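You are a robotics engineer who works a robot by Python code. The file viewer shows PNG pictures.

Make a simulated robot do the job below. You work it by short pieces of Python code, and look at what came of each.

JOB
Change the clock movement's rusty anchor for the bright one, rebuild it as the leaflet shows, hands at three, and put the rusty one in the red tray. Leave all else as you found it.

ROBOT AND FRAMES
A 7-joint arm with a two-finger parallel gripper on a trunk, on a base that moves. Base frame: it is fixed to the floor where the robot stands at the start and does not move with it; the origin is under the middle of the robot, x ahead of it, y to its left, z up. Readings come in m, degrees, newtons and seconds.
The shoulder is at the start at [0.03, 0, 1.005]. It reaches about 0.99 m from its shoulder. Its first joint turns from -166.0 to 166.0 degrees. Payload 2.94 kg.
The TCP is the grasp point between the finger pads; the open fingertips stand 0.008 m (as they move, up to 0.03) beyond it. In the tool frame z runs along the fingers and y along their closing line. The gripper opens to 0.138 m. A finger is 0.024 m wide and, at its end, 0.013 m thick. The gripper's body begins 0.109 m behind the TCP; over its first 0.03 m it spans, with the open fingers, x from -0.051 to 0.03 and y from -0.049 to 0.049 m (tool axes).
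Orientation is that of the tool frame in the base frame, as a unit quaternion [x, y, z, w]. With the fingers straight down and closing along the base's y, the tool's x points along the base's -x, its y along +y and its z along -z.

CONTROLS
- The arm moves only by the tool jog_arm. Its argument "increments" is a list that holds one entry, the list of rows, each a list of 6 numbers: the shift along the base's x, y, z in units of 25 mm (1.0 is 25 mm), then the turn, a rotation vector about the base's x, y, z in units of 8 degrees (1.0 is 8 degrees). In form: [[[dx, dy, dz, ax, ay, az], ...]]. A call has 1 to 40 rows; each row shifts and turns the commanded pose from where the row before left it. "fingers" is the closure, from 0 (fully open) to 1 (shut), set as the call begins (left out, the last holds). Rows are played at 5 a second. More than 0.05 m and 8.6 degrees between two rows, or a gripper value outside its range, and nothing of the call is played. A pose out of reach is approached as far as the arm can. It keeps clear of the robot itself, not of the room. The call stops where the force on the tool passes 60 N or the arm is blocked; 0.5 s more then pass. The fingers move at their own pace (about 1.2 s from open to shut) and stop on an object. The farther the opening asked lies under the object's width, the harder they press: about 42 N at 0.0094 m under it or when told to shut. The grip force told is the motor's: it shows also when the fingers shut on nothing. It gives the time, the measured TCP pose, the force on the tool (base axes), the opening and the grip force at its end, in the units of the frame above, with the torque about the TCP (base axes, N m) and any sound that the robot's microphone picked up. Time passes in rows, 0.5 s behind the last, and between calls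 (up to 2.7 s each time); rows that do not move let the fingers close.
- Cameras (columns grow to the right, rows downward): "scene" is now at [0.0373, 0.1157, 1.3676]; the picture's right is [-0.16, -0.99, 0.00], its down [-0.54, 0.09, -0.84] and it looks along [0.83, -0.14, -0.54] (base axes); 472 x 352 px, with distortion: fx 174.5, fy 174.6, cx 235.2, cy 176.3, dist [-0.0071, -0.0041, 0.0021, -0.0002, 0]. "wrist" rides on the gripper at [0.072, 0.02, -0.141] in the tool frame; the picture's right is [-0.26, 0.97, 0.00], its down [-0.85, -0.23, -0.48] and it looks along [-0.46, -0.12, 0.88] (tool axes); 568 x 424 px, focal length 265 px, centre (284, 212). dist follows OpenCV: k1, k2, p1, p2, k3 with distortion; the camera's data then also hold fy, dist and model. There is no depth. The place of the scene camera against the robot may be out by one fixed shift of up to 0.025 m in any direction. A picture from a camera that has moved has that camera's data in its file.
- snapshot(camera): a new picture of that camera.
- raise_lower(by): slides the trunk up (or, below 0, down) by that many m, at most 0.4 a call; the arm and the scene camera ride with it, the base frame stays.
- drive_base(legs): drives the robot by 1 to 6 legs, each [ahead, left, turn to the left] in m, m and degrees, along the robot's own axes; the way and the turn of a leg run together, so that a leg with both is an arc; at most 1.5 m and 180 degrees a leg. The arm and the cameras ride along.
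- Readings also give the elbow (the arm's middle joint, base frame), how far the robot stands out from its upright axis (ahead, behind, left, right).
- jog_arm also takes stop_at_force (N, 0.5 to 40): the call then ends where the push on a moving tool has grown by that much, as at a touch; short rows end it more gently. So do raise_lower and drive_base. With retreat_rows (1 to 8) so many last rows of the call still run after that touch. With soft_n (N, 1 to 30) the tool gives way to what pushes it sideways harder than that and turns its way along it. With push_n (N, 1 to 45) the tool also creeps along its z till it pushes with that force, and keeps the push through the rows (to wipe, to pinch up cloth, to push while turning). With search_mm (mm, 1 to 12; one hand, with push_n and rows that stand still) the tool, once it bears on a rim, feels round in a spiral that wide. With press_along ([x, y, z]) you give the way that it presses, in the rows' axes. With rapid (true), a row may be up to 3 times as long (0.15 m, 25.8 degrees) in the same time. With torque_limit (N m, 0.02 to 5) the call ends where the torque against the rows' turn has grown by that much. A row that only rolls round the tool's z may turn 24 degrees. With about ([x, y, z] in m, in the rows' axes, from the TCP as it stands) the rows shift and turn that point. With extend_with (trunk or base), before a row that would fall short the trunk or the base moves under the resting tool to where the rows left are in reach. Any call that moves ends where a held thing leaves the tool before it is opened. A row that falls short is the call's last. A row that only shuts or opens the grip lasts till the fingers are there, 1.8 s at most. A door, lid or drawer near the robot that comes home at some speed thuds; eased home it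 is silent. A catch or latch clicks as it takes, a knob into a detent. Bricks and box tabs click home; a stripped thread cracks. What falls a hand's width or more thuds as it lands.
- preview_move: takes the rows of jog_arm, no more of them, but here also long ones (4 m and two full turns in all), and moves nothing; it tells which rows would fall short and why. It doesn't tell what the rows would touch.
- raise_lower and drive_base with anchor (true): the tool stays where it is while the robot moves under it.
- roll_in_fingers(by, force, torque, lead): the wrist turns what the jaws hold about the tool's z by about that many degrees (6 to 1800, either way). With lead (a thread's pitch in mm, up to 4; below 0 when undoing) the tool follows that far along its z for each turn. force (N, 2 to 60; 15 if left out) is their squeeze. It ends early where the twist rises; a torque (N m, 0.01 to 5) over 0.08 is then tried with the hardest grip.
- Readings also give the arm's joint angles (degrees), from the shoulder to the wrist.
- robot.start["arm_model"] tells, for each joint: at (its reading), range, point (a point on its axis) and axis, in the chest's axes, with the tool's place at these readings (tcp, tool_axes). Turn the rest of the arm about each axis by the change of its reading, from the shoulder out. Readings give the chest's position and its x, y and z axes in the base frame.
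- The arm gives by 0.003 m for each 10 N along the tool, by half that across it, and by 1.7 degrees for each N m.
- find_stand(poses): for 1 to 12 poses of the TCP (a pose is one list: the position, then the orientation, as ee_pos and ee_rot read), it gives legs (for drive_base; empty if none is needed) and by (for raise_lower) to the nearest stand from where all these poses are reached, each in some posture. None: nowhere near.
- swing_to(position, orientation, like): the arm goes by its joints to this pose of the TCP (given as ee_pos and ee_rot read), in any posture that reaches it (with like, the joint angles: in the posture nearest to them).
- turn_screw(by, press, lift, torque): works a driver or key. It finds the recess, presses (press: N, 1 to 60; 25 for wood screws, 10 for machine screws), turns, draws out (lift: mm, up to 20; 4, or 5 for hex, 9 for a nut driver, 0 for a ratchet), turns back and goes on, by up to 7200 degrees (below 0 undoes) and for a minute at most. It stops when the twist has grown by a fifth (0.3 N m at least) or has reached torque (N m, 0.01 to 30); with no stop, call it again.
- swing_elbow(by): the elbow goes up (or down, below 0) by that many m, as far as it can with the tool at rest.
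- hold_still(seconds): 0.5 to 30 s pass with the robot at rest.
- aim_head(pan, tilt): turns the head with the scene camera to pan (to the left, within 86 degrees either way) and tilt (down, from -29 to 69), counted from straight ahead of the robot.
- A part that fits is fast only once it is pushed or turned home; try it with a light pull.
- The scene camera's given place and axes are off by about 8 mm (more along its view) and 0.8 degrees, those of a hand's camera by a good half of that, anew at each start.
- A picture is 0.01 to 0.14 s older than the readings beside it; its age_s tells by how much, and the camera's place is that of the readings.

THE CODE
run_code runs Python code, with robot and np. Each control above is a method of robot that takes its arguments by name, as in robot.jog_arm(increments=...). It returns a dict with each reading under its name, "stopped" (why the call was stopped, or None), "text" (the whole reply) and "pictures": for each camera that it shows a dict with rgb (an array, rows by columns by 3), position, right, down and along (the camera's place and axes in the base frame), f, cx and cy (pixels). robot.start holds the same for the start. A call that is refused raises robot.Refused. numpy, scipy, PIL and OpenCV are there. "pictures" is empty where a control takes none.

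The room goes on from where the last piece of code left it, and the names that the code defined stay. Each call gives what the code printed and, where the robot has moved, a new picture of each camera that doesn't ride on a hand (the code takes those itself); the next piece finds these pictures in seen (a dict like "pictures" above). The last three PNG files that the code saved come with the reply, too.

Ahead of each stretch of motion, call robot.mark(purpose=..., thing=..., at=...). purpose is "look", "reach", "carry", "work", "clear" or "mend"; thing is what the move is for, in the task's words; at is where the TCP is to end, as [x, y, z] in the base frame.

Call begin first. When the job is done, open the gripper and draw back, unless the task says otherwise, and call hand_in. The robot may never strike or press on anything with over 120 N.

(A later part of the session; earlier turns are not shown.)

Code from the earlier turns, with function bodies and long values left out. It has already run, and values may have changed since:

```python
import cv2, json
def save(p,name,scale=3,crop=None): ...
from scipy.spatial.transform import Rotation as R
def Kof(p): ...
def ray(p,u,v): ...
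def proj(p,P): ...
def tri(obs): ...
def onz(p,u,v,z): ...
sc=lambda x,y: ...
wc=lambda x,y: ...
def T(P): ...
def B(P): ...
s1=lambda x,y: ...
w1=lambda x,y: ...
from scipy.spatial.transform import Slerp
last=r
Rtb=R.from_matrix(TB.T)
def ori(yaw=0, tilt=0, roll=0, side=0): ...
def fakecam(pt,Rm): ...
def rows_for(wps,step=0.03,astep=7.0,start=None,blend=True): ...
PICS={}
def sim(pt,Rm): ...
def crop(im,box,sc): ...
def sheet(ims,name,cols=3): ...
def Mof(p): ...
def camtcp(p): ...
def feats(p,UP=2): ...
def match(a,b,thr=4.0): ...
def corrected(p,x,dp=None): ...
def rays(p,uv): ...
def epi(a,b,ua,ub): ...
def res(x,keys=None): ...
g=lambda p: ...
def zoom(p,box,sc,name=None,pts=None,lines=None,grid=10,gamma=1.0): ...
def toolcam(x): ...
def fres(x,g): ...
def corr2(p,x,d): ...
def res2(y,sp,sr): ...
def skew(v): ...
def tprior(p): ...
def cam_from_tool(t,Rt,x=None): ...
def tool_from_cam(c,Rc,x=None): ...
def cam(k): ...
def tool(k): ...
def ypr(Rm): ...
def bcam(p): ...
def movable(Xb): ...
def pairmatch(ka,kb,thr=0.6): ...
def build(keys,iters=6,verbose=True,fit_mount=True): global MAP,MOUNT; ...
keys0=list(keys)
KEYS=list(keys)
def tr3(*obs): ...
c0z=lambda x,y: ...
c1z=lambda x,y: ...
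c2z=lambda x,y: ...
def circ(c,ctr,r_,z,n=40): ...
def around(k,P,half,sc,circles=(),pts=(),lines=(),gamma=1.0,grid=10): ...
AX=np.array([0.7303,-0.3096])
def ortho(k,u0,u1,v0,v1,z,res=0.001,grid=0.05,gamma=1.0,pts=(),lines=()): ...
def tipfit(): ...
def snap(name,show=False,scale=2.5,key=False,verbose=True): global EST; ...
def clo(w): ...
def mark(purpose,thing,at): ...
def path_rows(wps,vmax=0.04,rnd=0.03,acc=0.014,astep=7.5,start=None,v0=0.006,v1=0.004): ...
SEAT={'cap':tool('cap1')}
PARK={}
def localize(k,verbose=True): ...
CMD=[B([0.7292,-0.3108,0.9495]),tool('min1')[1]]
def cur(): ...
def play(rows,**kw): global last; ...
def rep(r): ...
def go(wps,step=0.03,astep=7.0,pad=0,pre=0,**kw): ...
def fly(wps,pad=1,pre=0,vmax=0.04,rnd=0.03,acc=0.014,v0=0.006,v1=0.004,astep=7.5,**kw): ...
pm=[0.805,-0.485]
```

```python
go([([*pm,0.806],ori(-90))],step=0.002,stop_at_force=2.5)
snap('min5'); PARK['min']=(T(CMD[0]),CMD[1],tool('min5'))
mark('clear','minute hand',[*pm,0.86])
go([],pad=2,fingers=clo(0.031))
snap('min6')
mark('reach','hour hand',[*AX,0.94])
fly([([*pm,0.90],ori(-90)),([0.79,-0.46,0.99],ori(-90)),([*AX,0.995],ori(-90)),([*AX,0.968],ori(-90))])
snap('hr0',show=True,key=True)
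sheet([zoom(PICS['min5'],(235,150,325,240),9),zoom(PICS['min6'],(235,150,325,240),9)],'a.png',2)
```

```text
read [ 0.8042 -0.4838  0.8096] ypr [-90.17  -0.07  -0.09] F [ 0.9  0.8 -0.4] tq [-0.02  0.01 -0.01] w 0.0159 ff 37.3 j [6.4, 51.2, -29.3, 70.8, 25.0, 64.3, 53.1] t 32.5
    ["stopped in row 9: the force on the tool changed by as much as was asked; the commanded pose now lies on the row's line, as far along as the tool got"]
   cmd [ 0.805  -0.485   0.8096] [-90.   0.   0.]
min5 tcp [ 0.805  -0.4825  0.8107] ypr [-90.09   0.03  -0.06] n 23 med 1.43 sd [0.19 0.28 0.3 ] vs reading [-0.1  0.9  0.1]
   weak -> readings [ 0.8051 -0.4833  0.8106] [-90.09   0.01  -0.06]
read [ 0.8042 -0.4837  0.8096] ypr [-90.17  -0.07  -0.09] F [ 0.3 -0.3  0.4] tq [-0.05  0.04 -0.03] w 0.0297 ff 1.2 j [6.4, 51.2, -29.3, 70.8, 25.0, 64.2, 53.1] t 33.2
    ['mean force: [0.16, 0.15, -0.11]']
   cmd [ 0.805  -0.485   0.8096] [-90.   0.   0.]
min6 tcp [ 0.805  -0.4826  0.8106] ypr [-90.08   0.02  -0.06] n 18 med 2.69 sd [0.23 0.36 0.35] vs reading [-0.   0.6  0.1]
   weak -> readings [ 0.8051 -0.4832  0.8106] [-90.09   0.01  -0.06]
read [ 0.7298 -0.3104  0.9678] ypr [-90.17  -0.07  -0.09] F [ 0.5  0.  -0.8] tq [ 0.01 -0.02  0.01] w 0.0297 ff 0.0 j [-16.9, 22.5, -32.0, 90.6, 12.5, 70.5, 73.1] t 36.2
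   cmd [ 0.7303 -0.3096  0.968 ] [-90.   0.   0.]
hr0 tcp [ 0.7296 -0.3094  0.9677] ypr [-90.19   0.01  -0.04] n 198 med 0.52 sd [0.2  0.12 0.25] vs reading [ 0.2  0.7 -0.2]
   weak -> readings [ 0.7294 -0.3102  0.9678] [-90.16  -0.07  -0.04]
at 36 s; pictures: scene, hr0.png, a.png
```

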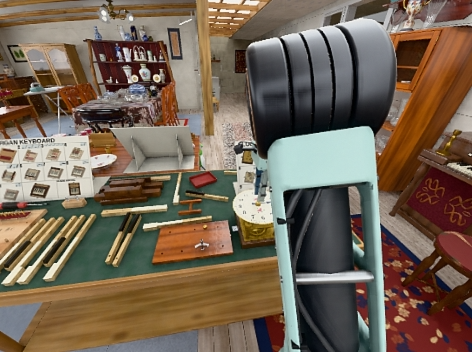

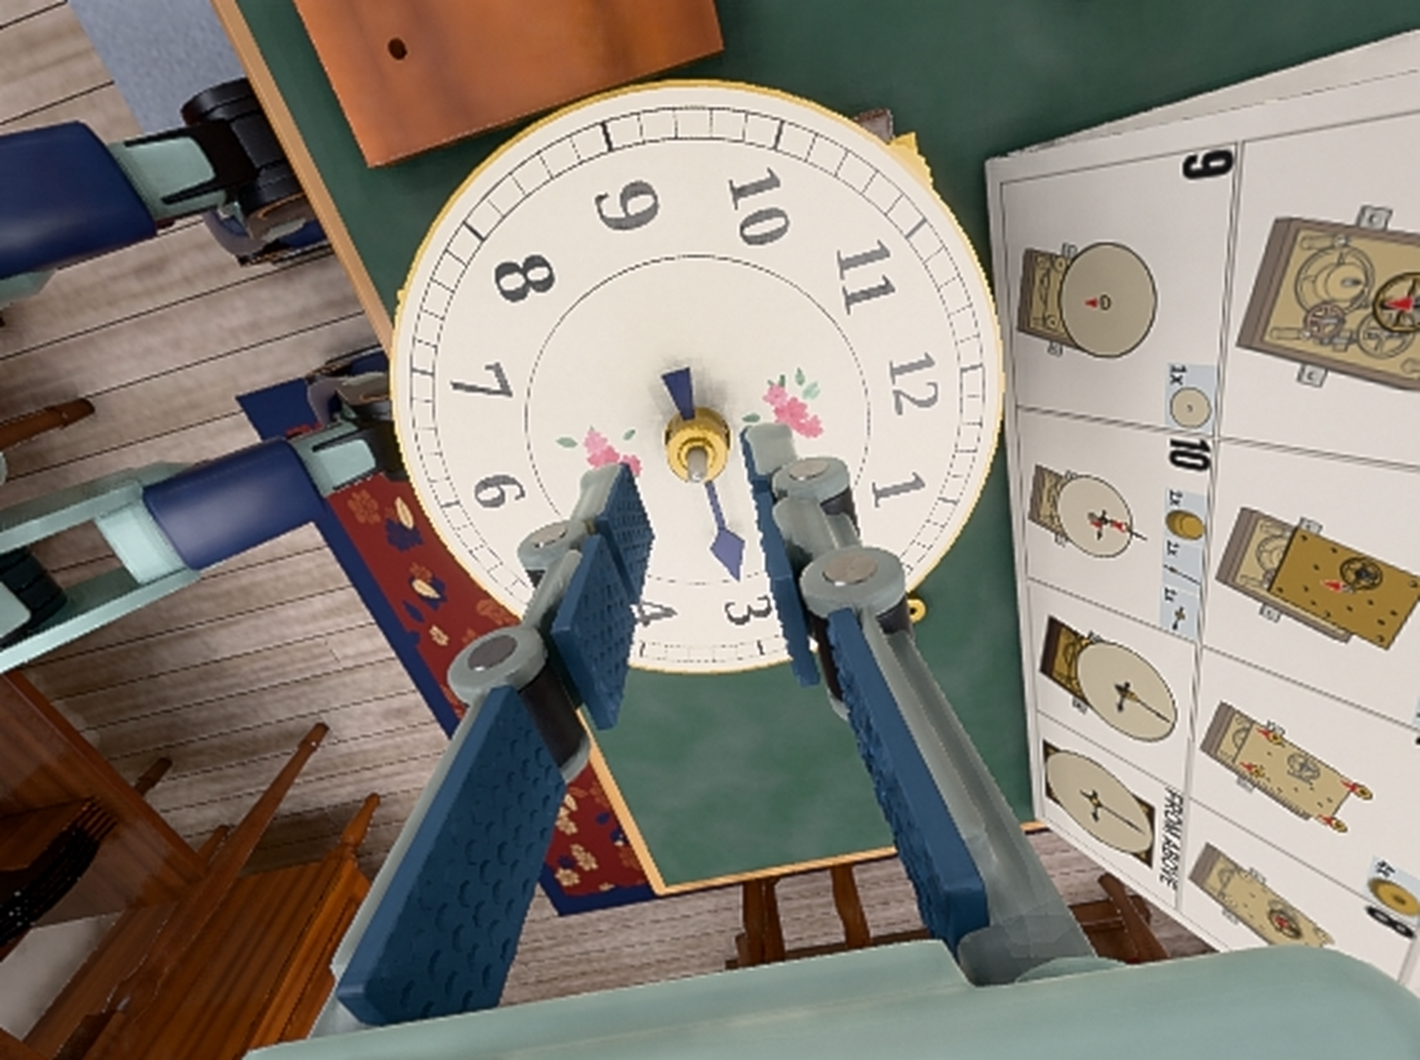

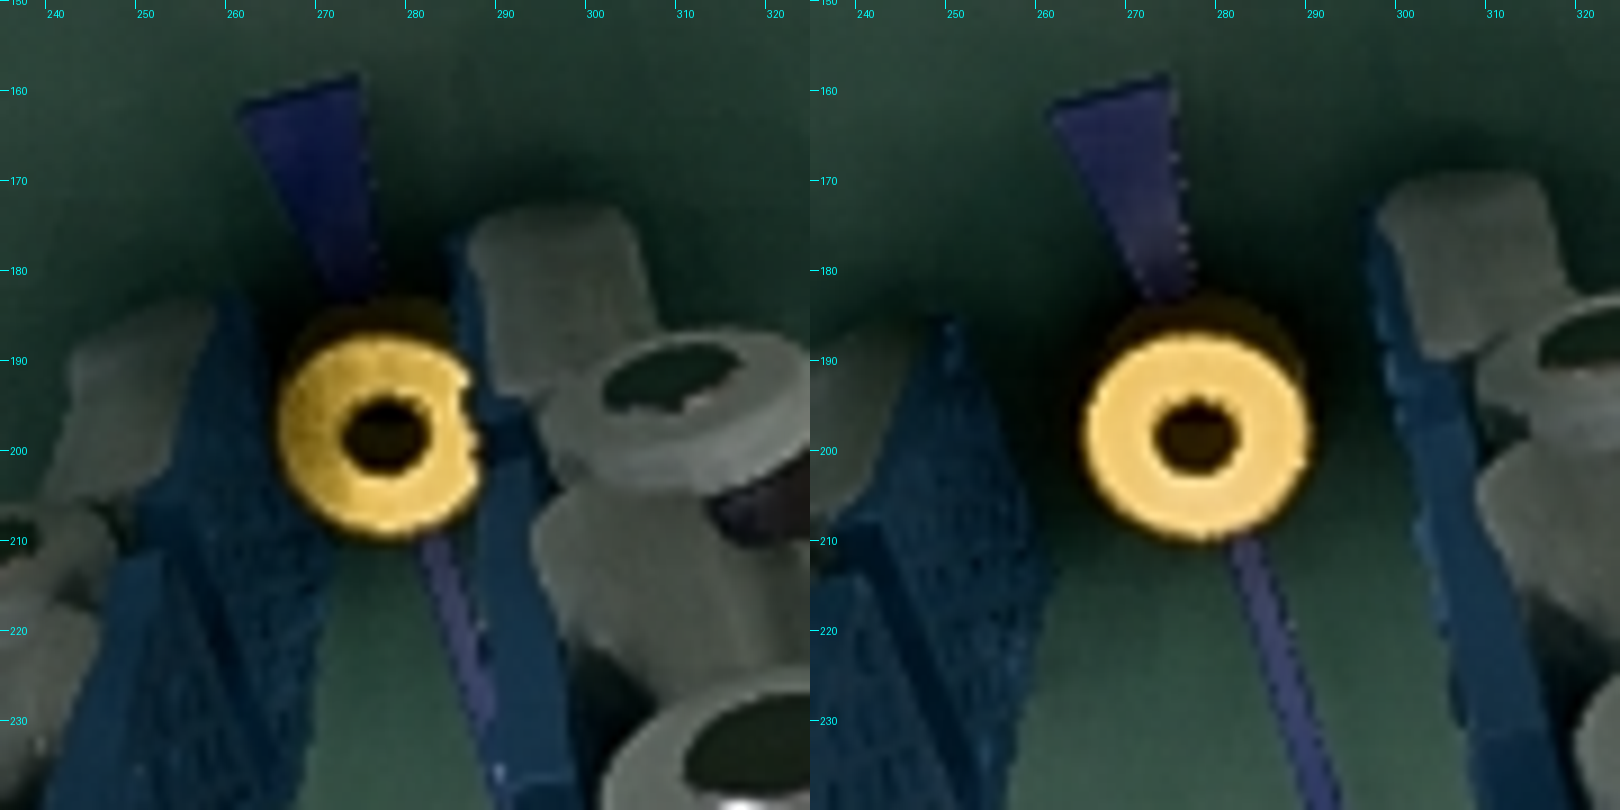

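```python
keys0+=['cap0','min0','hr0']
def pairmatch(ka,kb,thr=None):
    a,b=PICS[ka],PICS[kb];pa,da=feats(a);pb,db=feats(b);pa=pa+0.5;pb=pb+0.5
    if np.linalg.norm(a['c']-b['c'])<0.02: return []
    thr=1.5 if (a.get('weak') or b.get('weak')) else 0.7
    m=cv2.BFMatcher().knnMatch(da,db,k=2)
    ij=np.array([(x.queryIdx,x.trainIdx) for x,y_ in m if x.distance<0.8*y_.distance]).reshape(-1,2)
    if not len(ij): return []
    e=epi(bcam(a),bcam(b),pa[ij[:,0]],pb[ij[:,1]]);ok=(np.abs(e)<thr)&(np.linalg.norm(pa[ij[:,0]]-pb[ij[:,1]],axis=1)>3)
    return ij[ok]
build(KEYS);build(KEYS)
for k in KEYS: print(k,tool(k)[0],ypr(tool(k)[1]).round(2),((tool(k)[0]-T(tprior(PICS[k])[0]))*1000).round(1))
print('captop',*tr3(c0z(803,748),c1z(748,790),c2z(733,333)))
sheet([around('hr0',[*AX,0.92],30,14,[(AX,0.009,0.919),(AX,0.003,0.93)],pts=[[*AX,0.937]]),around('hr0',[*AX,0.92],30,14)],'a.png',2)
```

```text
landmarks 2419 obs 6247 med 0.097 mount [ 3.9131 -1.0435  4.9474] [ 0.5216 -0.0259  0.4153] cam in tool [ 0.0696  0.0229 -0.1362] sd [0.37   0.5459 0.5598]
landmarks 2493 obs 6517 med 0.098 mount [ 3.7577 -1.1668  4.9823] [ 0.5121 -0.0375  0.3916] cam in tool [ 0.0697  0.0228 -0.1361] sd [0.3406 0.5377 0.5575]
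w0 [0.422  0.0946 1.0317] [-17.     0.03   0.04] [-0.  -0.3 -0.1]
w1 [ 0.5848 -0.0341  1.0315] [0.28 0.08 0.07] [-0.3  0.6 -0.4]
c0 [ 0.718  -0.2701  1.0407] [  7.4  -14.75  -1.63] [-0.7  0.1  0.1]
l0 [ 0.8958 -0.3895  1.0183] [ 22.44 -47.86 -17.34] [ 0.6  0.1 -0.2]
l1 [ 0.8681 -0.5325  0.9652] [ 20.75 -43.27 -14.2 ] [-0.3 -0.2  0.3]
c1 [ 0.7596 -0.4202  1.0217] [  3.93 -11.83  -0.93] [-0.4  0.6  0.4]
c2 [ 0.7268 -0.3115  1.0219] [ 0.12 -0.04 -0.05] [ 0.2 -0.5 -0.4]
cap0 [ 0.7304 -0.3101  0.9559] [ 0.17 -0.04  0.05] [ 0.9 -0.1  0. ]
min0 [ 0.73   -0.3087  0.9705] [-0.34 -0.15  0.01] [-0.2 -0.5  0. ]
min4 [ 0.804  -0.4841  0.8231] [-90.18   0.09  -0.04] [-0.2  0.4 -0.1]
hr0 [ 0.7297 -0.3103  0.9683] [-90.17  -0.04  -0.05] [ 0.3 -0.2  0.5]
captop [ 0.7296 -0.3103  0.9416] [0.0002, 0.0002, 0.0001]
at 36 s; pictures: a.png
```

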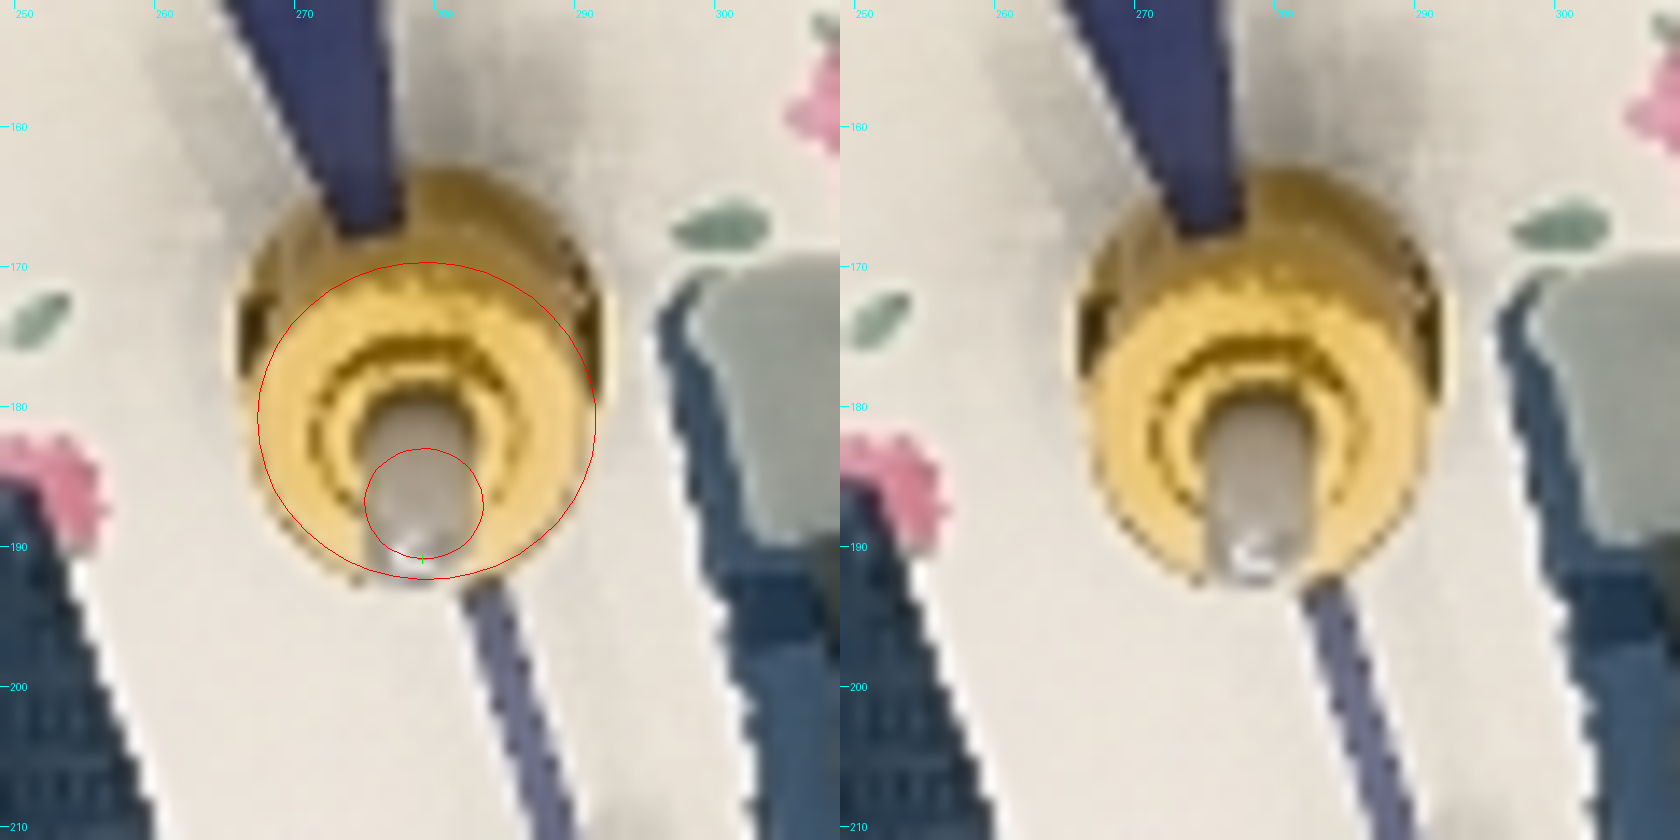

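```python
AX=np.array([0.7298,-0.3100])
fly([([0.7303,-0.3096,0.9405],ori(-90))],vmax=0.012,pad=0)
go([],pad=3,fingers=clo(0.009))
snap('hr1'); SEAT['hour']=(T(CMD[0]),CMD[1],tool('hr1'))
mark('work','hour hand',[*AX,0.975])
go([([0.7303,-0.3096,0.956],ori(-90))],step=0.003,stop_at_force=12)
snap('hr2')
sheet([around(k,[*AX,0.925],45,9,[(AX,0.009,0.919)]) for k in ('hr1','hr2')],'a.png',2)
```

```text
read [ 0.7302 -0.3097  0.9394] ypr [-90.17   0.02  -0.16] F [-0.4  0.2  0.4] tq [-0.   -0.01  0.02] w 0.0297 ff 0.0 j [-16.6, 24.1, -31.3, 93.2, 13.5, 66.5, 72.4] t 37.2
   cmd [ 0.7303 -0.3096  0.9405] [-90.   0.   0.]
read [ 0.7306 -0.3085  0.9403] ypr [-90.17   0.09  -0.07] F [ 0.7 -0.3  0.8] tq [ 0.02  0.   -0.03] w 0.018 ff 37.0 j [-16.6, 24.0, -31.4, 93.2, 13.4, 66.6, 72.5] t 38.4
    ['mean force: [-0.08, -0.01, 0.48]']
   cmd [ 0.7303 -0.3096  0.9405] [-90.   0.   0.]
hr1 tcp [ 0.7309 -0.3093  0.9406] ypr [-90.18  -0.    -0.03] n 247 med 0.39 sd [0.13 0.09 0.17] vs reading [-0.4 -1.3 -0.1]
read [ 0.73   -0.309   0.9561] ypr [-90.17  -0.07  -0.09] F [-0.2 -0.4  0.1] tq [-0.03  0.02  0.  ] w 0.018 ff 37.7 j [-16.7, 23.2, -31.6, 91.6, 12.8, 68.8, 72.9] t 40.0
   cmd [ 0.7303 -0.3096  0.956 ] [-90.   0.   0.]
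hr2 tcp [ 0.7307 -0.3094  0.956 ] ypr [-90.16  -0.01   0.01] n 322 med 0.33 sd [0.13 0.08 0.16] vs reading [-0.1 -0.8 -1.1]
at 40 s; pictures: scene, a.png
```

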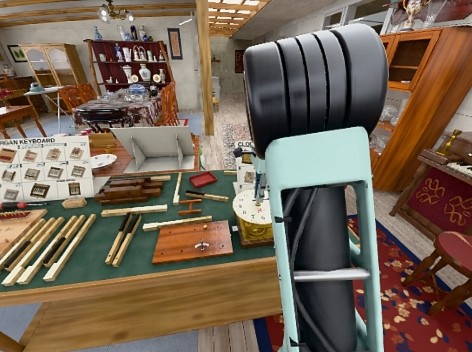

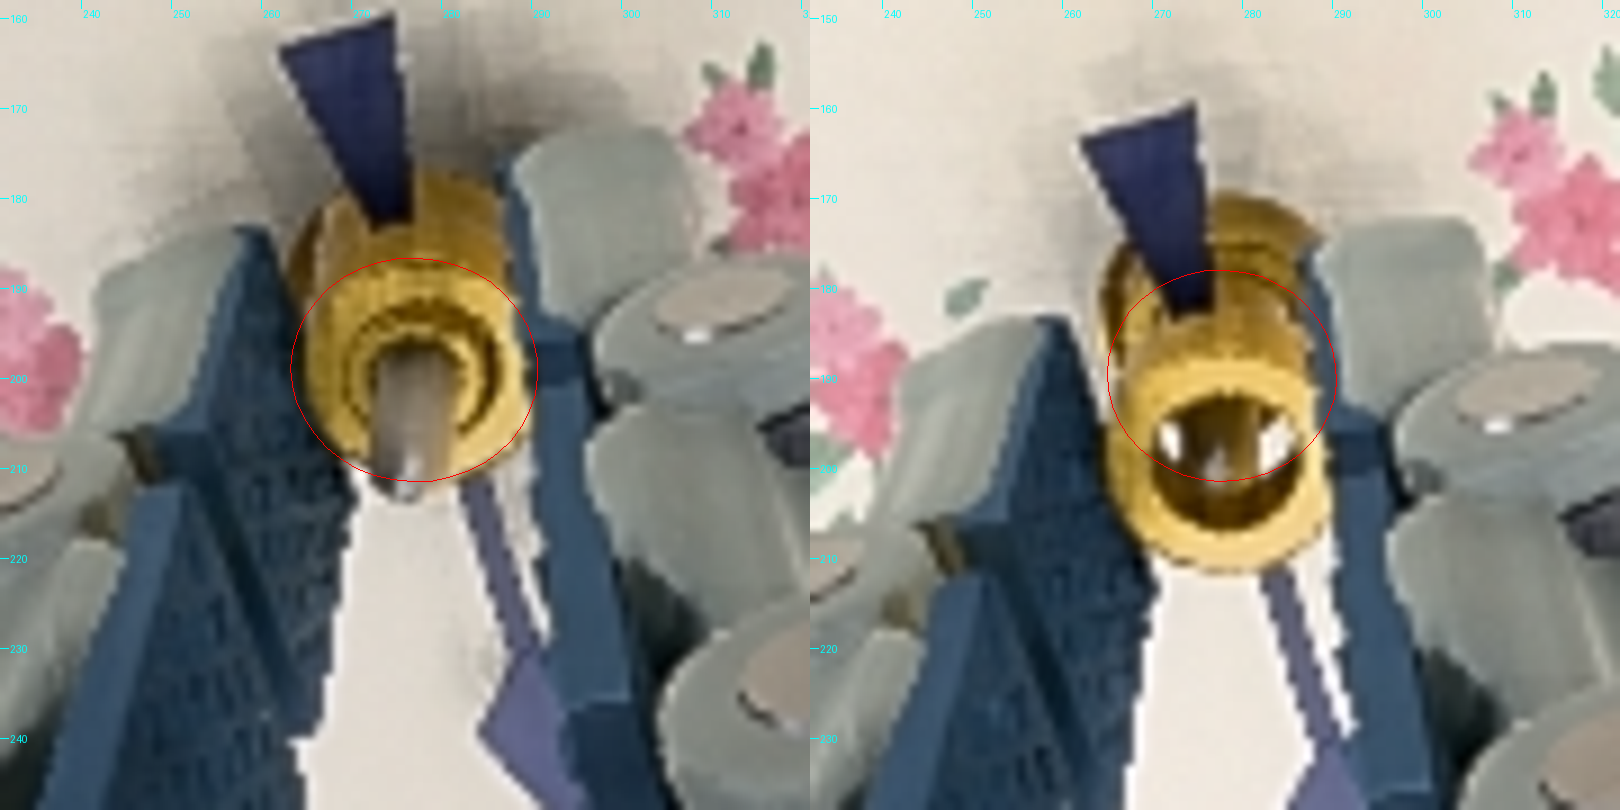

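```python
ph=[0.80,-0.607]
mark('carry','hour hand',[*ph,0.812])
fly([([0.7303,-0.3096,1.0],ori(-90)),([0.785,-0.53,0.985],ori(-90)),([*ph,0.89],ori(-90)),([*ph,0.820],ori(-90))],rnd=[0.02,0.05,0.03])
snap('hr3',key=True)
go([([*ph,0.804],ori(-90))],step=0.002,stop_at_force=2.5)
snap('hr4'); PARK['hour']=(T(CMD[0]),CMD[1],tool('hr4'))
mark('clear','hour hand',[*ph,0.86])
go([],pad=2,fingers=clo(0.033))
snap('hr5',show=True)
```

```text
read [ 0.8    -0.6067  0.8205] ypr [-90.17   0.02  -0.16] F [-1.1  0.6  0.7] tq [-0.    0.02  0.  ] w 0.018 ff 37.2 j [21.2, 60.3, -28.4, 50.1, 25.4, 74.6, 46.9] t 43.1
   cmd [ 0.8   -0.607  0.82 ] [-90.   0.   0.]
hr3 tcp [ 0.8002 -0.6069  0.8213] ypr [-90.19   0.07  -0.13] n 37 med 1.78 sd [0.21 0.19 0.34] vs reading [-0.2 -0.4  0.3]
   weak -> readings [ 0.8004 -0.6065  0.821 ] [-90.19   0.08  -0.1 ]
read [ 0.8    -0.607   0.8106] ypr [-90.17   0.09  -0.07] F [0.3 0.9 0. ] tq [ 0.04 -0.03  0.03] w 0.018 ff 37.7 j [21.0, 60.6, -28.2, 51.1, 25.5, 73.2, 46.8] t 44.9
    ["stopped in row 7: the force on the tool changed by as much as was asked; the commanded pose now lies on the row's line, as far along as the tool got"]
   cmd [ 0.8    -0.607   0.8106] [-90.   0.   0.]
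hr4 tcp [ 0.7998 -0.6058  0.8111] ypr [-90.15   0.05  -0.07] n 29 med 1.51 sd [0.24 0.28 0.4 ] vs reading [-0.3  0.7 -0.1]
   weak -> readings [ 0.8001 -0.6065  0.8112] [-90.15   0.05  -0.06]
read [ 0.8    -0.607   0.8106] ypr [-90.17   0.09  -0.07] F [ 0.3  0.7 -0.1] tq [-0.03  0.02 -0.03] w 0.032 ff 0.0 j [21.0, 60.6, -28.2, 51.1, 25.5, 73.2, 46.8] t 46.1
    ['mean force: [-0.08, 0.0, -0.09]']
   cmd [ 0.8    -0.607   0.8106] [-90.   0.   0.]
hr5 tcp [ 0.7998 -0.6058  0.8111] ypr [-90.16   0.06  -0.07] n 30 med 1.37 sd [0.24 0.27 0.39] vs reading [-0.3  0.7 -0.1]
   weak -> readings [ 0.8001 -0.6065  0.8112] [-90.15   0.05  -0.06]
at 46 s; pictures: scene, hr5.png
```

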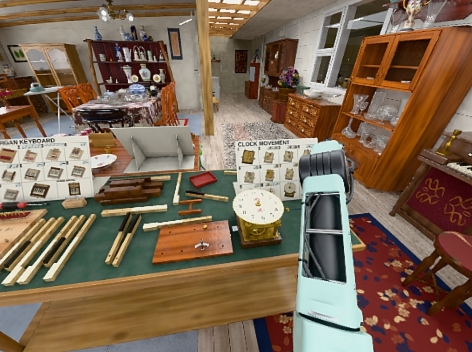

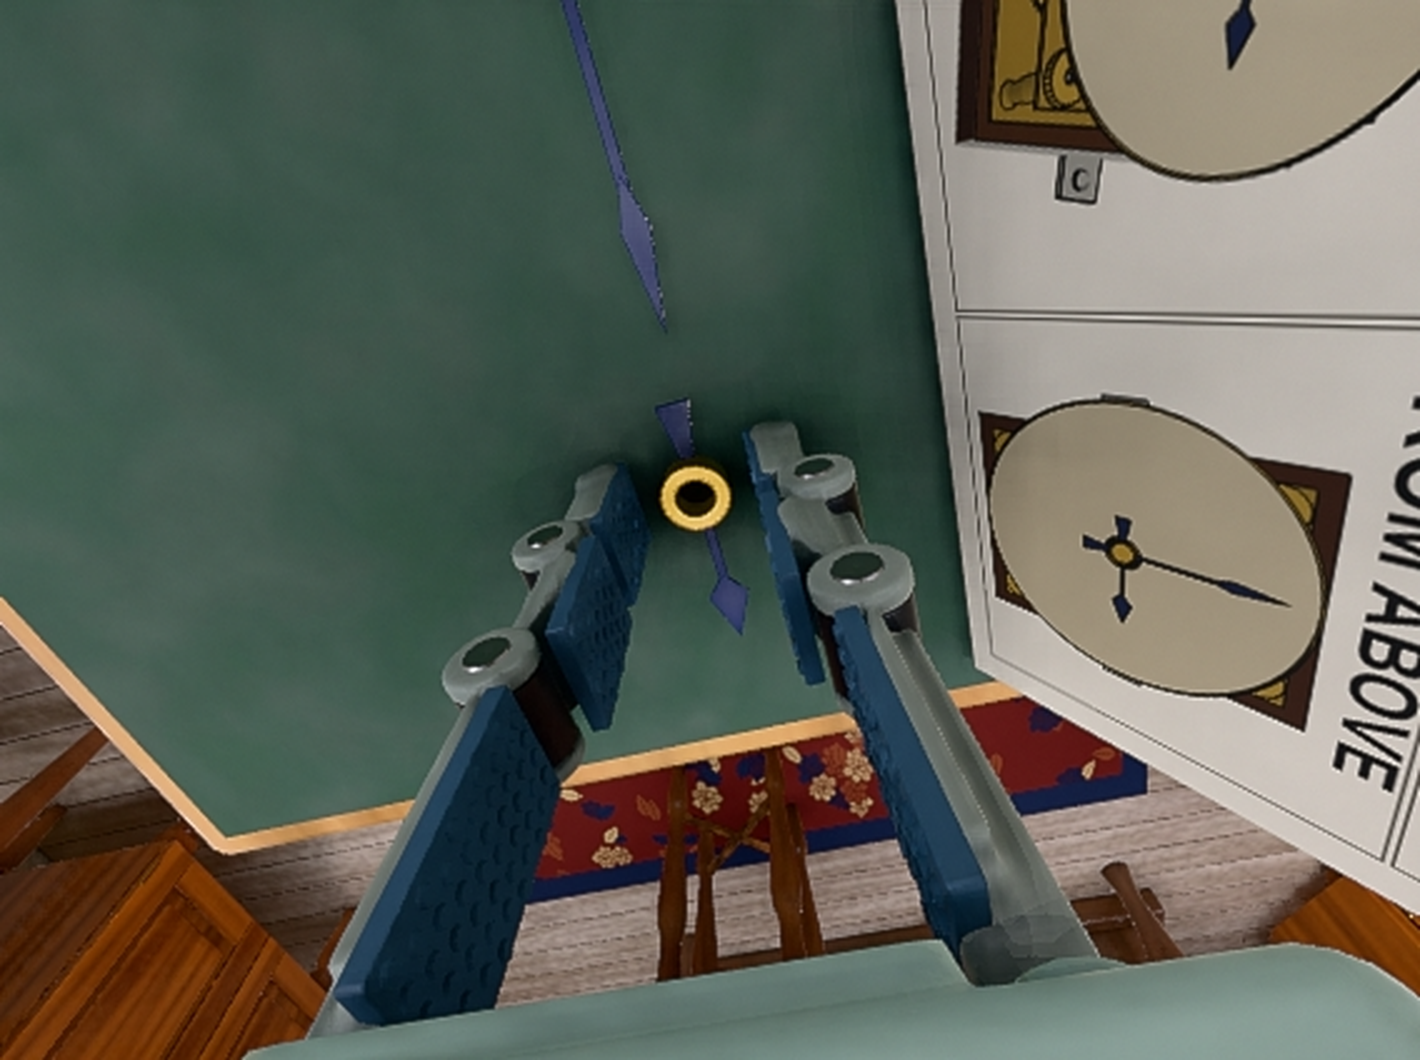

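```python
sheet([zoom(PICS['hr2'],(252,158,302,208),16,gamma=0.7),zoom(PICS['hr0'],(400,85,500,185),8),zoom(PICS['cap4'],(0,280,144,424),5.5,gamma=0.7),zoom(PICS['w0'],(120,320,250,424),6,gamma=0.7)],'a.png',2)
zoom(seen['scene'],(225,180,295,255),14,'b.png',gamma=0.8)
```

```text
at 46 s; pictures: a.png, b.png
```

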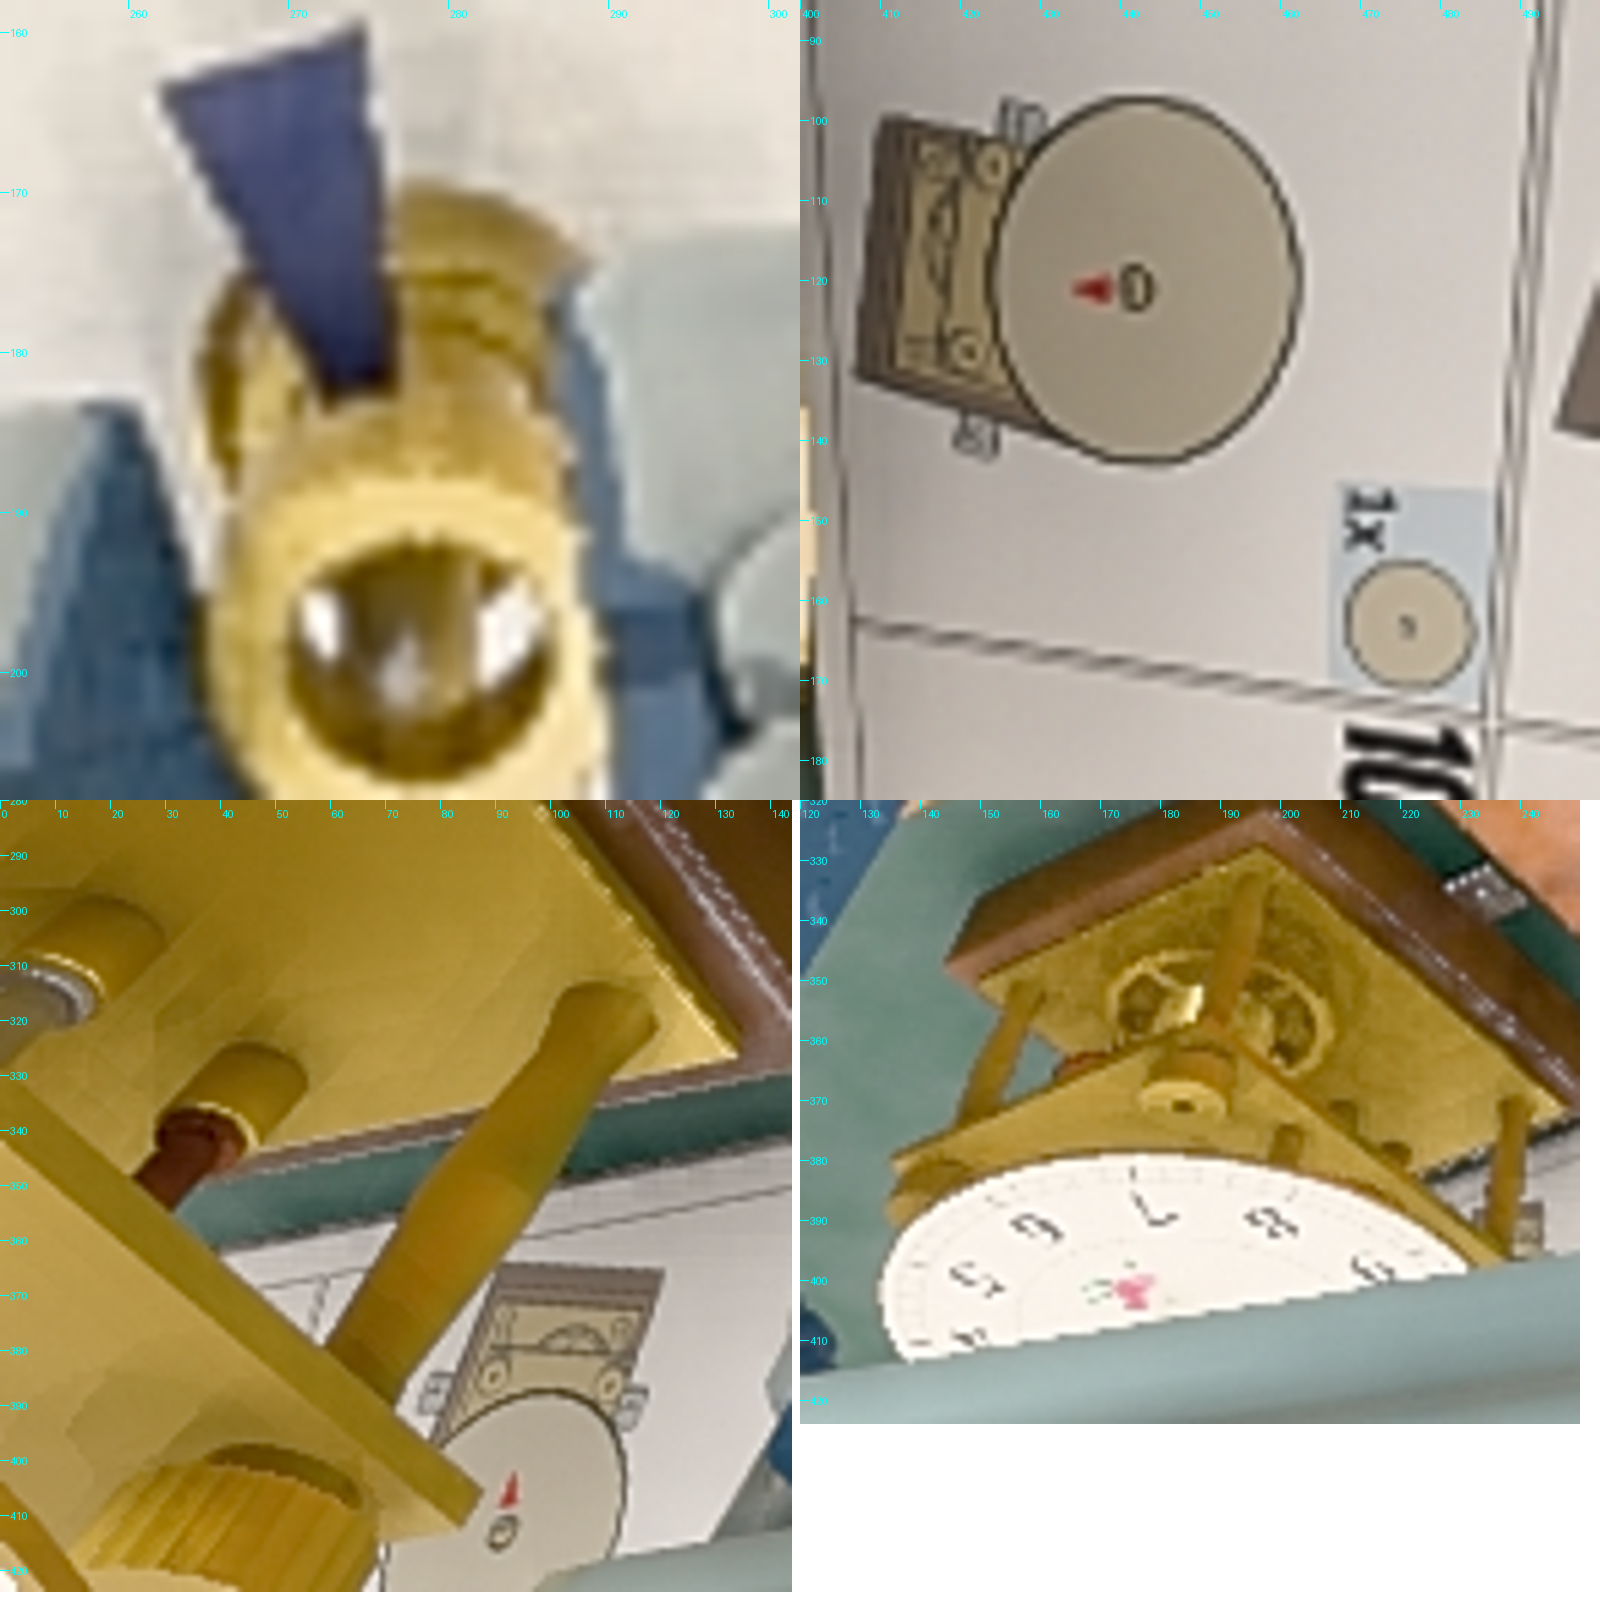

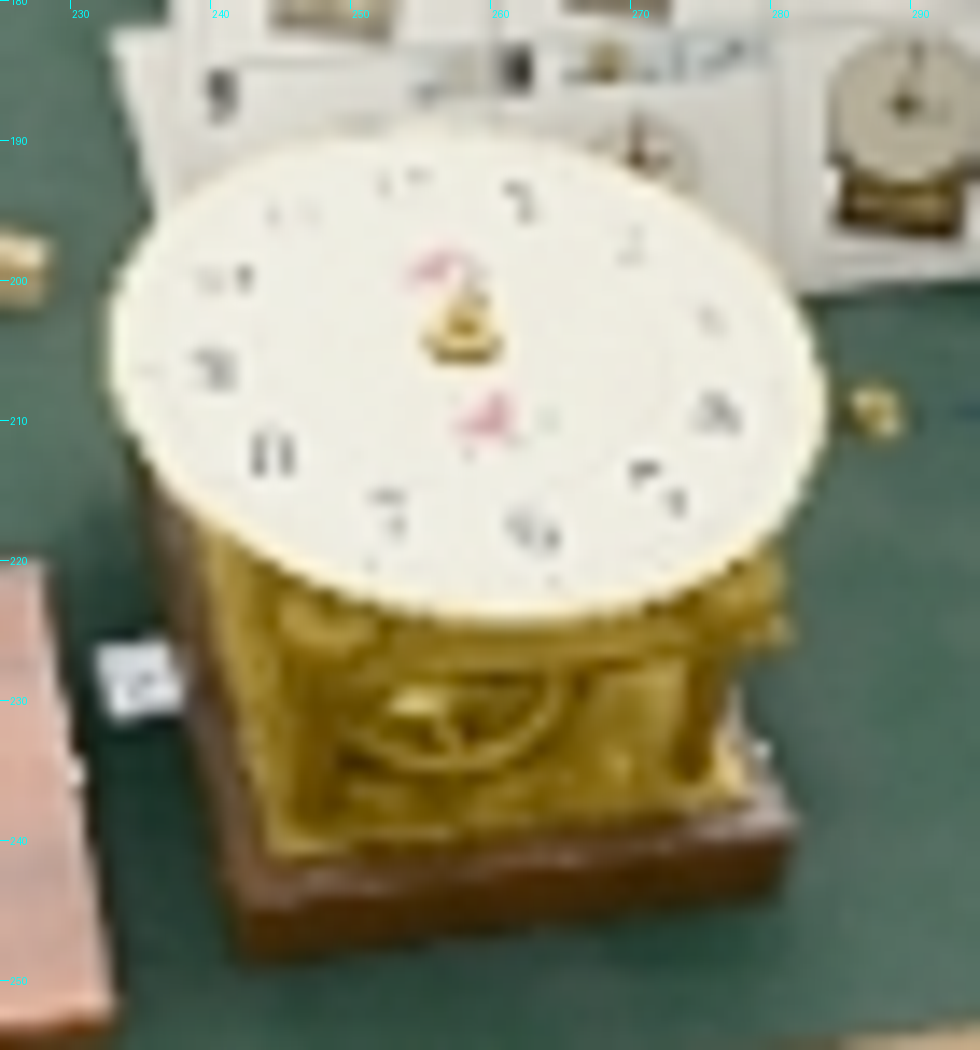

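```python
def side(phi,up=-1,pitch=0,bank=0):
    a=np.radians(phi);z=np.array([np.cos(a),np.sin(a),0]);y_=np.array([0,0,up*1.]);x=np.cross(y_,z)
    return Rtb*R.from_matrix(np.c_[x,y_,z])*R.from_euler('xz',[pitch,bank],degrees=True)
def dvec(phi): return np.array([np.cos(np.radians(phi)),np.sin(np.radians(phi)),0])
PHI=65;RG=0.0985;DZ=0.9035
GD=np.array([*AX,DZ])-RG*dvec(PHI)
pd=np.array([0.668,-0.535]);PHP=12
GP=np.array([*pd,0.816])-RG*dvec(PHP)
print(GD,GP)
for up in(-1,1):
    mid=Slerp([0,1],R.concatenate([ori(-90),side(PHI,up)]))(0.6)
    wps=[([*ph,0.88],ori(-90)),([0.70,-0.55,0.93],mid),(GD-0.07*dvec(PHI),side(PHI,up)),(GD,side(PHI,up)),(GD+[0,0,0.08],side(PHI,up)),(GP+[0,0,0.16],side(PHP,up)),(GP,side(PHP,up))]
    for n in(4,7):
        q=robot.preview_move(increments=[rows_for(wps[:n],0.2,30)]);print(up,n,q['text'])
AM=robot.start['arm_model']
def fk(q):
    pts=np.array(AM['point']+[AM['tcp']],float);ax=np.array(AM['axis'],float);Rt=np.array(AM['tool_axes'],float).T
    for i in range(7):
        Ri=R.from_rotvec(ax[i]/np.linalg.norm(ax[i])*np.radians(q[i]-AM['at'][i]))
        pts[i+1:]=Ri.apply(pts[i+1:]-pts[i])+pts[i]
        if i<6: ax[i+1:]=Ri.apply(ax[i+1:])
        Rt=Ri.as_matrix()@Rt
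    return pts,ax,Rt
def simarm(wps,q0=None):
    q=np.array(q0 if q0 is not None else last['joint angles'],float);cp=np.array(last['chest position']);ca=np.array(last['chest axes'])
    p,Rm=cur()
    for w_ in wps:
        for r_ in rows_for([w_],0.01,3,start=(p,Rm)):
            p=p+np.array(r_[:3])*0.025;Rm=R.from_rotvec(np.array(r_[3:])*8,degrees=True)*Rm
            for it in range(3):
                pts,ax,Rt=fk(q);e=np.r_[ca@(p-cp)-pts[7],R.from_matrix(ca@Rm.as_matrix()@Rt.T).as_rotvec()]
                J=np.r_[np.cross(ax,pts[7]-pts[:7]).T,ax.T];q+=np.degrees(J.T@np.linalg.solve(J@J.T+1e-5*np.eye(6),e))
        pts=fk(q)[0];print('  q',q.round(0),'elbow',T(pts[3]@ca+cp).round(2),'wrist',T(pts[5]@ca+cp).round(2))
for up in(-1,1):
    mid=Slerp([0,1],R.concatenate([ori(-90),side(PHI,up)]))(0.6);print(up)
    simarm([([*ph,0.88],ori(-90)),([0.70,-0.55,0.93],mid),(GD-0.07*dvec(PHI),side(PHI,up)),(GD,side(PHI,up)),(GD+[0,0,0.08],side(PHI,up)),(GP+[0,0,0.16],side(PHP,up)),(GP,side(PHP,up))])
print(last['text'])
```

```text
[ 0.6882 -0.3993  0.9035] [ 0.5717 -0.5555  0.816 ]
-1 4 would fall short: row 2, 3, 4, 5, 6 (row 2: the arm is stretched; short by 0.011 m and 8.0 degrees; another posture of the arm reaches the last pose; with extend_with the robot looks for a place from which the rows are in reach)
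-1 7 would fall short: row 2, 3, 4, 5, 6 (row 2: the arm is stretched; short by 0.011 m and 8.0 degrees; another posture of the arm reaches the last pose; with extend_with the robot looks for a place from which the rows are in reach)
1 4 every row is in reach
1 7 every row is in reach
-1
  q [ 22.  58. -29.  45.  24.  82.  48.] elbow [ 0.53 -0.38  1.17] wrist [ 0.8  -0.61  1.15]
  q [-139.  -78. -232.   21.   90.  137.  109.] elbow [ 0.49 -0.5   1.06] wrist [ 0.7  -0.78  1.07]
  q [-154.  -70. -228.   87.   93.  138.  114.] elbow [ 0.54 -0.42  1.1 ] wrist [ 0.54 -0.71  0.9 ]
  q [-163.  -67. -227.   95.   95.  134.  113.] elbow [ 0.56 -0.37  1.12] wrist [ 0.57 -0.65  0.9 ]
  q [-165.  -58. -230.   97.   95.  135.  121.] elbow [ 0.54 -0.36  1.18] wrist [ 0.57 -0.65  0.98]
  q [-150.  -52. -239.  128.  109.  129.  116.] elbow [ 0.48 -0.42  1.21] wrist [ 0.31 -0.61  0.98]
  q [-142.  -75. -224.  120.  117.  131.  102.] elbow [ 0.5  -0.48  1.08] wrist [ 0.31 -0.61  0.82]
1
  q [ 22.  58. -29.  45.  24.  82.  48.] elbow [ 0.53 -0.38  1.17] wrist [ 0.8  -0.61  1.15]
  q [ 54.  41.  -4.  85.  56.  83. -22.] elbow [ 0.39 -0.46  1.26] wrist [ 0.55 -0.72  1.08]
  q [ 63.  58.   9.  87.  59. 103. -56.] elbow [ 0.39 -0.53  1.17] wrist [ 0.54 -0.71  0.9 ]
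  q [ 58.  55.  11.  95.  63.  96. -59.] elbow [ 0.41 -0.51  1.18] wrist [ 0.57 -0.65  0.9 ]
  q [ 59.  45.  12.  97.  65.  99. -52.] elbow [ 0.39 -0.48  1.23] wrist [ 0.57 -0.65  0.98]
  q [ 81.  32.   1. 128.  88.  90. -70.] elbow [ 0.28 -0.46  1.29] wrist [ 0.31 -0.61  0.98]
  q [ 80.  58.   1. 120.  88.  89. -88.] elbow [ 0.29 -0.57  1.16] wrist [ 0.31 -0.61  0.82]
time: 46.1
ee_pos: [0.9425, -0.3466, 0.8106]
ee_rot: [0.596, 0.803, 0.0, -0.001]
contact_force: [0.1, 0.8, -0.1]
mean force: [-0.08, 0.0, -0.09]
torque: [-0.03, 0.01, -0.03]
grip_width: 0.032
finger_force: 0.0
joint angles: [21.0, 60.6, -28.2, 51.1, 25.5, 73.2, 46.8]
elbow: [0.6267, -0.2052, 1.1555]
joints allow a turn about the tool's z of: [130.0, -240.0]
trunk travel left (down, up): [-0.225, 0.229]
robot x, y, heading: [0.2719, -0.1787, 17.2]
stands out: [0.64, 0.283, 0.283, 0.41]
chest position: [0.2719, -0.1773, 1.0047]
chest axes: [[0.9552, 0.2961, 0.0], [-0.2961, 0.9552, 0.0], [0.0, 0.0, 1.0]]
head pan, tilt: [-9.4, 32.9]
at 46 s; pictures: scene
```

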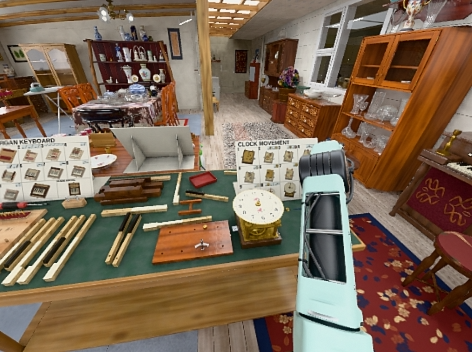

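```python
def fkT(q):
    cp=np.array(last['chest position']);ca=np.array(last['chest axes']);pts,ax,Rt=fk(q)
    return T(pts[7]@ca+cp),R.from_matrix(ca.T@Rt)
qa=np.array([22,56,-29,45,24,84,48.]);qb=np.array([63,58,9,87,59,103,124.])
for t in np.linspace(0,1,5):
    p,Rm=fkT(qa+t*(qb-qa));print(t,p,T(Rm.as_matrix().T)[2].round(2),'cam',p+T(Rm.apply([0.07,0.023,-0.136])))
m1=fkT(qa+0.33*(qb-qa));m2=fkT(qa+0.66*(qb-qa))
W_in=[([*ph,0.86],ori(-90)),([0.745,-0.57,0.895],m1[1]),([0.695,-0.515,0.905],m2[1]),(GD-0.06*dvec(PHI),side(PHI))]
rows=path_rows(W_in);print(len(rows));print(robot.preview_move(increments=[rows])['text'])
print(robot.preview_move(increments=[rows_for(W_in+[(GD,side(PHI)),(GD+[0,0,0.08],side(PHI)),(GP+[0,0,0.16],side(PHP)),(GP,side(PHP))],0.1,15)])['text'])
simarm(W_in)
```

```text
0.0 [ 0.793  -0.603   0.8992] [-0.01  0.01 -1.  ] cam [ 0.8171 -0.5344  1.0358]
0.25 [ 0.7341 -0.5678  0.8412] [ 0.    0.4  -0.91] cam [ 0.7874 -0.5769  0.9861]
0.5 [ 0.6959 -0.5212  0.8277] [ 0.11  0.72 -0.69] cam [ 0.7502 -0.6096  0.9423]
0.75 [ 0.6743 -0.4828  0.8525] [ 0.28  0.89 -0.36] cam [ 0.7075 -0.6245  0.905 ]
1.0 [ 0.6592 -0.4646  0.9047] [0.43 0.9  0.01] cam [ 0.6644 -0.6174  0.881 ]
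22
every row is in reach
every row is in reach
  q [ 22.  58. -29.  47.  25.  79.  48.] elbow [ 0.53 -0.38  1.17] wrist [ 0.8  -0.61  1.13]
  q [ 35.  61. -23.  40.  42. 104.  79.] elbow [ 0.5  -0.45  1.15] wrist [ 0.74 -0.71  1.13]
  q [ 42.  57. -19.  64.  57. 109. 101.] elbow [ 0.47 -0.47  1.18] wrist [ 0.64 -0.75  1.04]
  q [ 46.  58. -14.  88.  72. 115. 117.] elbow [ 0.46 -0.49  1.17] wrist [ 0.55 -0.7   0.9 ]
at 46 s; pictures: scene
```

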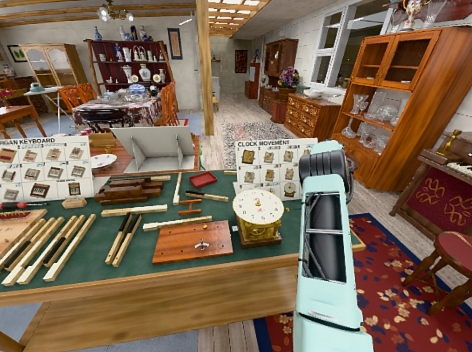

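```python
mark('reach','dial',GD)
fly(W_in,fingers=clo(0.032))
snap('d0',show=True,key=True)
```

```text
read [ 0.6639 -0.4526  0.9043] ypr [154.89  -0.01 -90.08] F [0.1 0.2 0.2] tq [-0.02  0.02 -0.01] w 0.032 ff 0.5 j [61.5, 57.3, 8.3, 88.6, 59.8, 102.2, 123.0] t 51.1
   cmd [ 0.6628 -0.4536  0.9035] [155.  -0. -90.]
d0 not located 2
   weak -> readings [ 0.6645 -0.4535  0.9043] [154.91  -0.04 -90.14]
at 51 s; pictures: scene, d0.png
```

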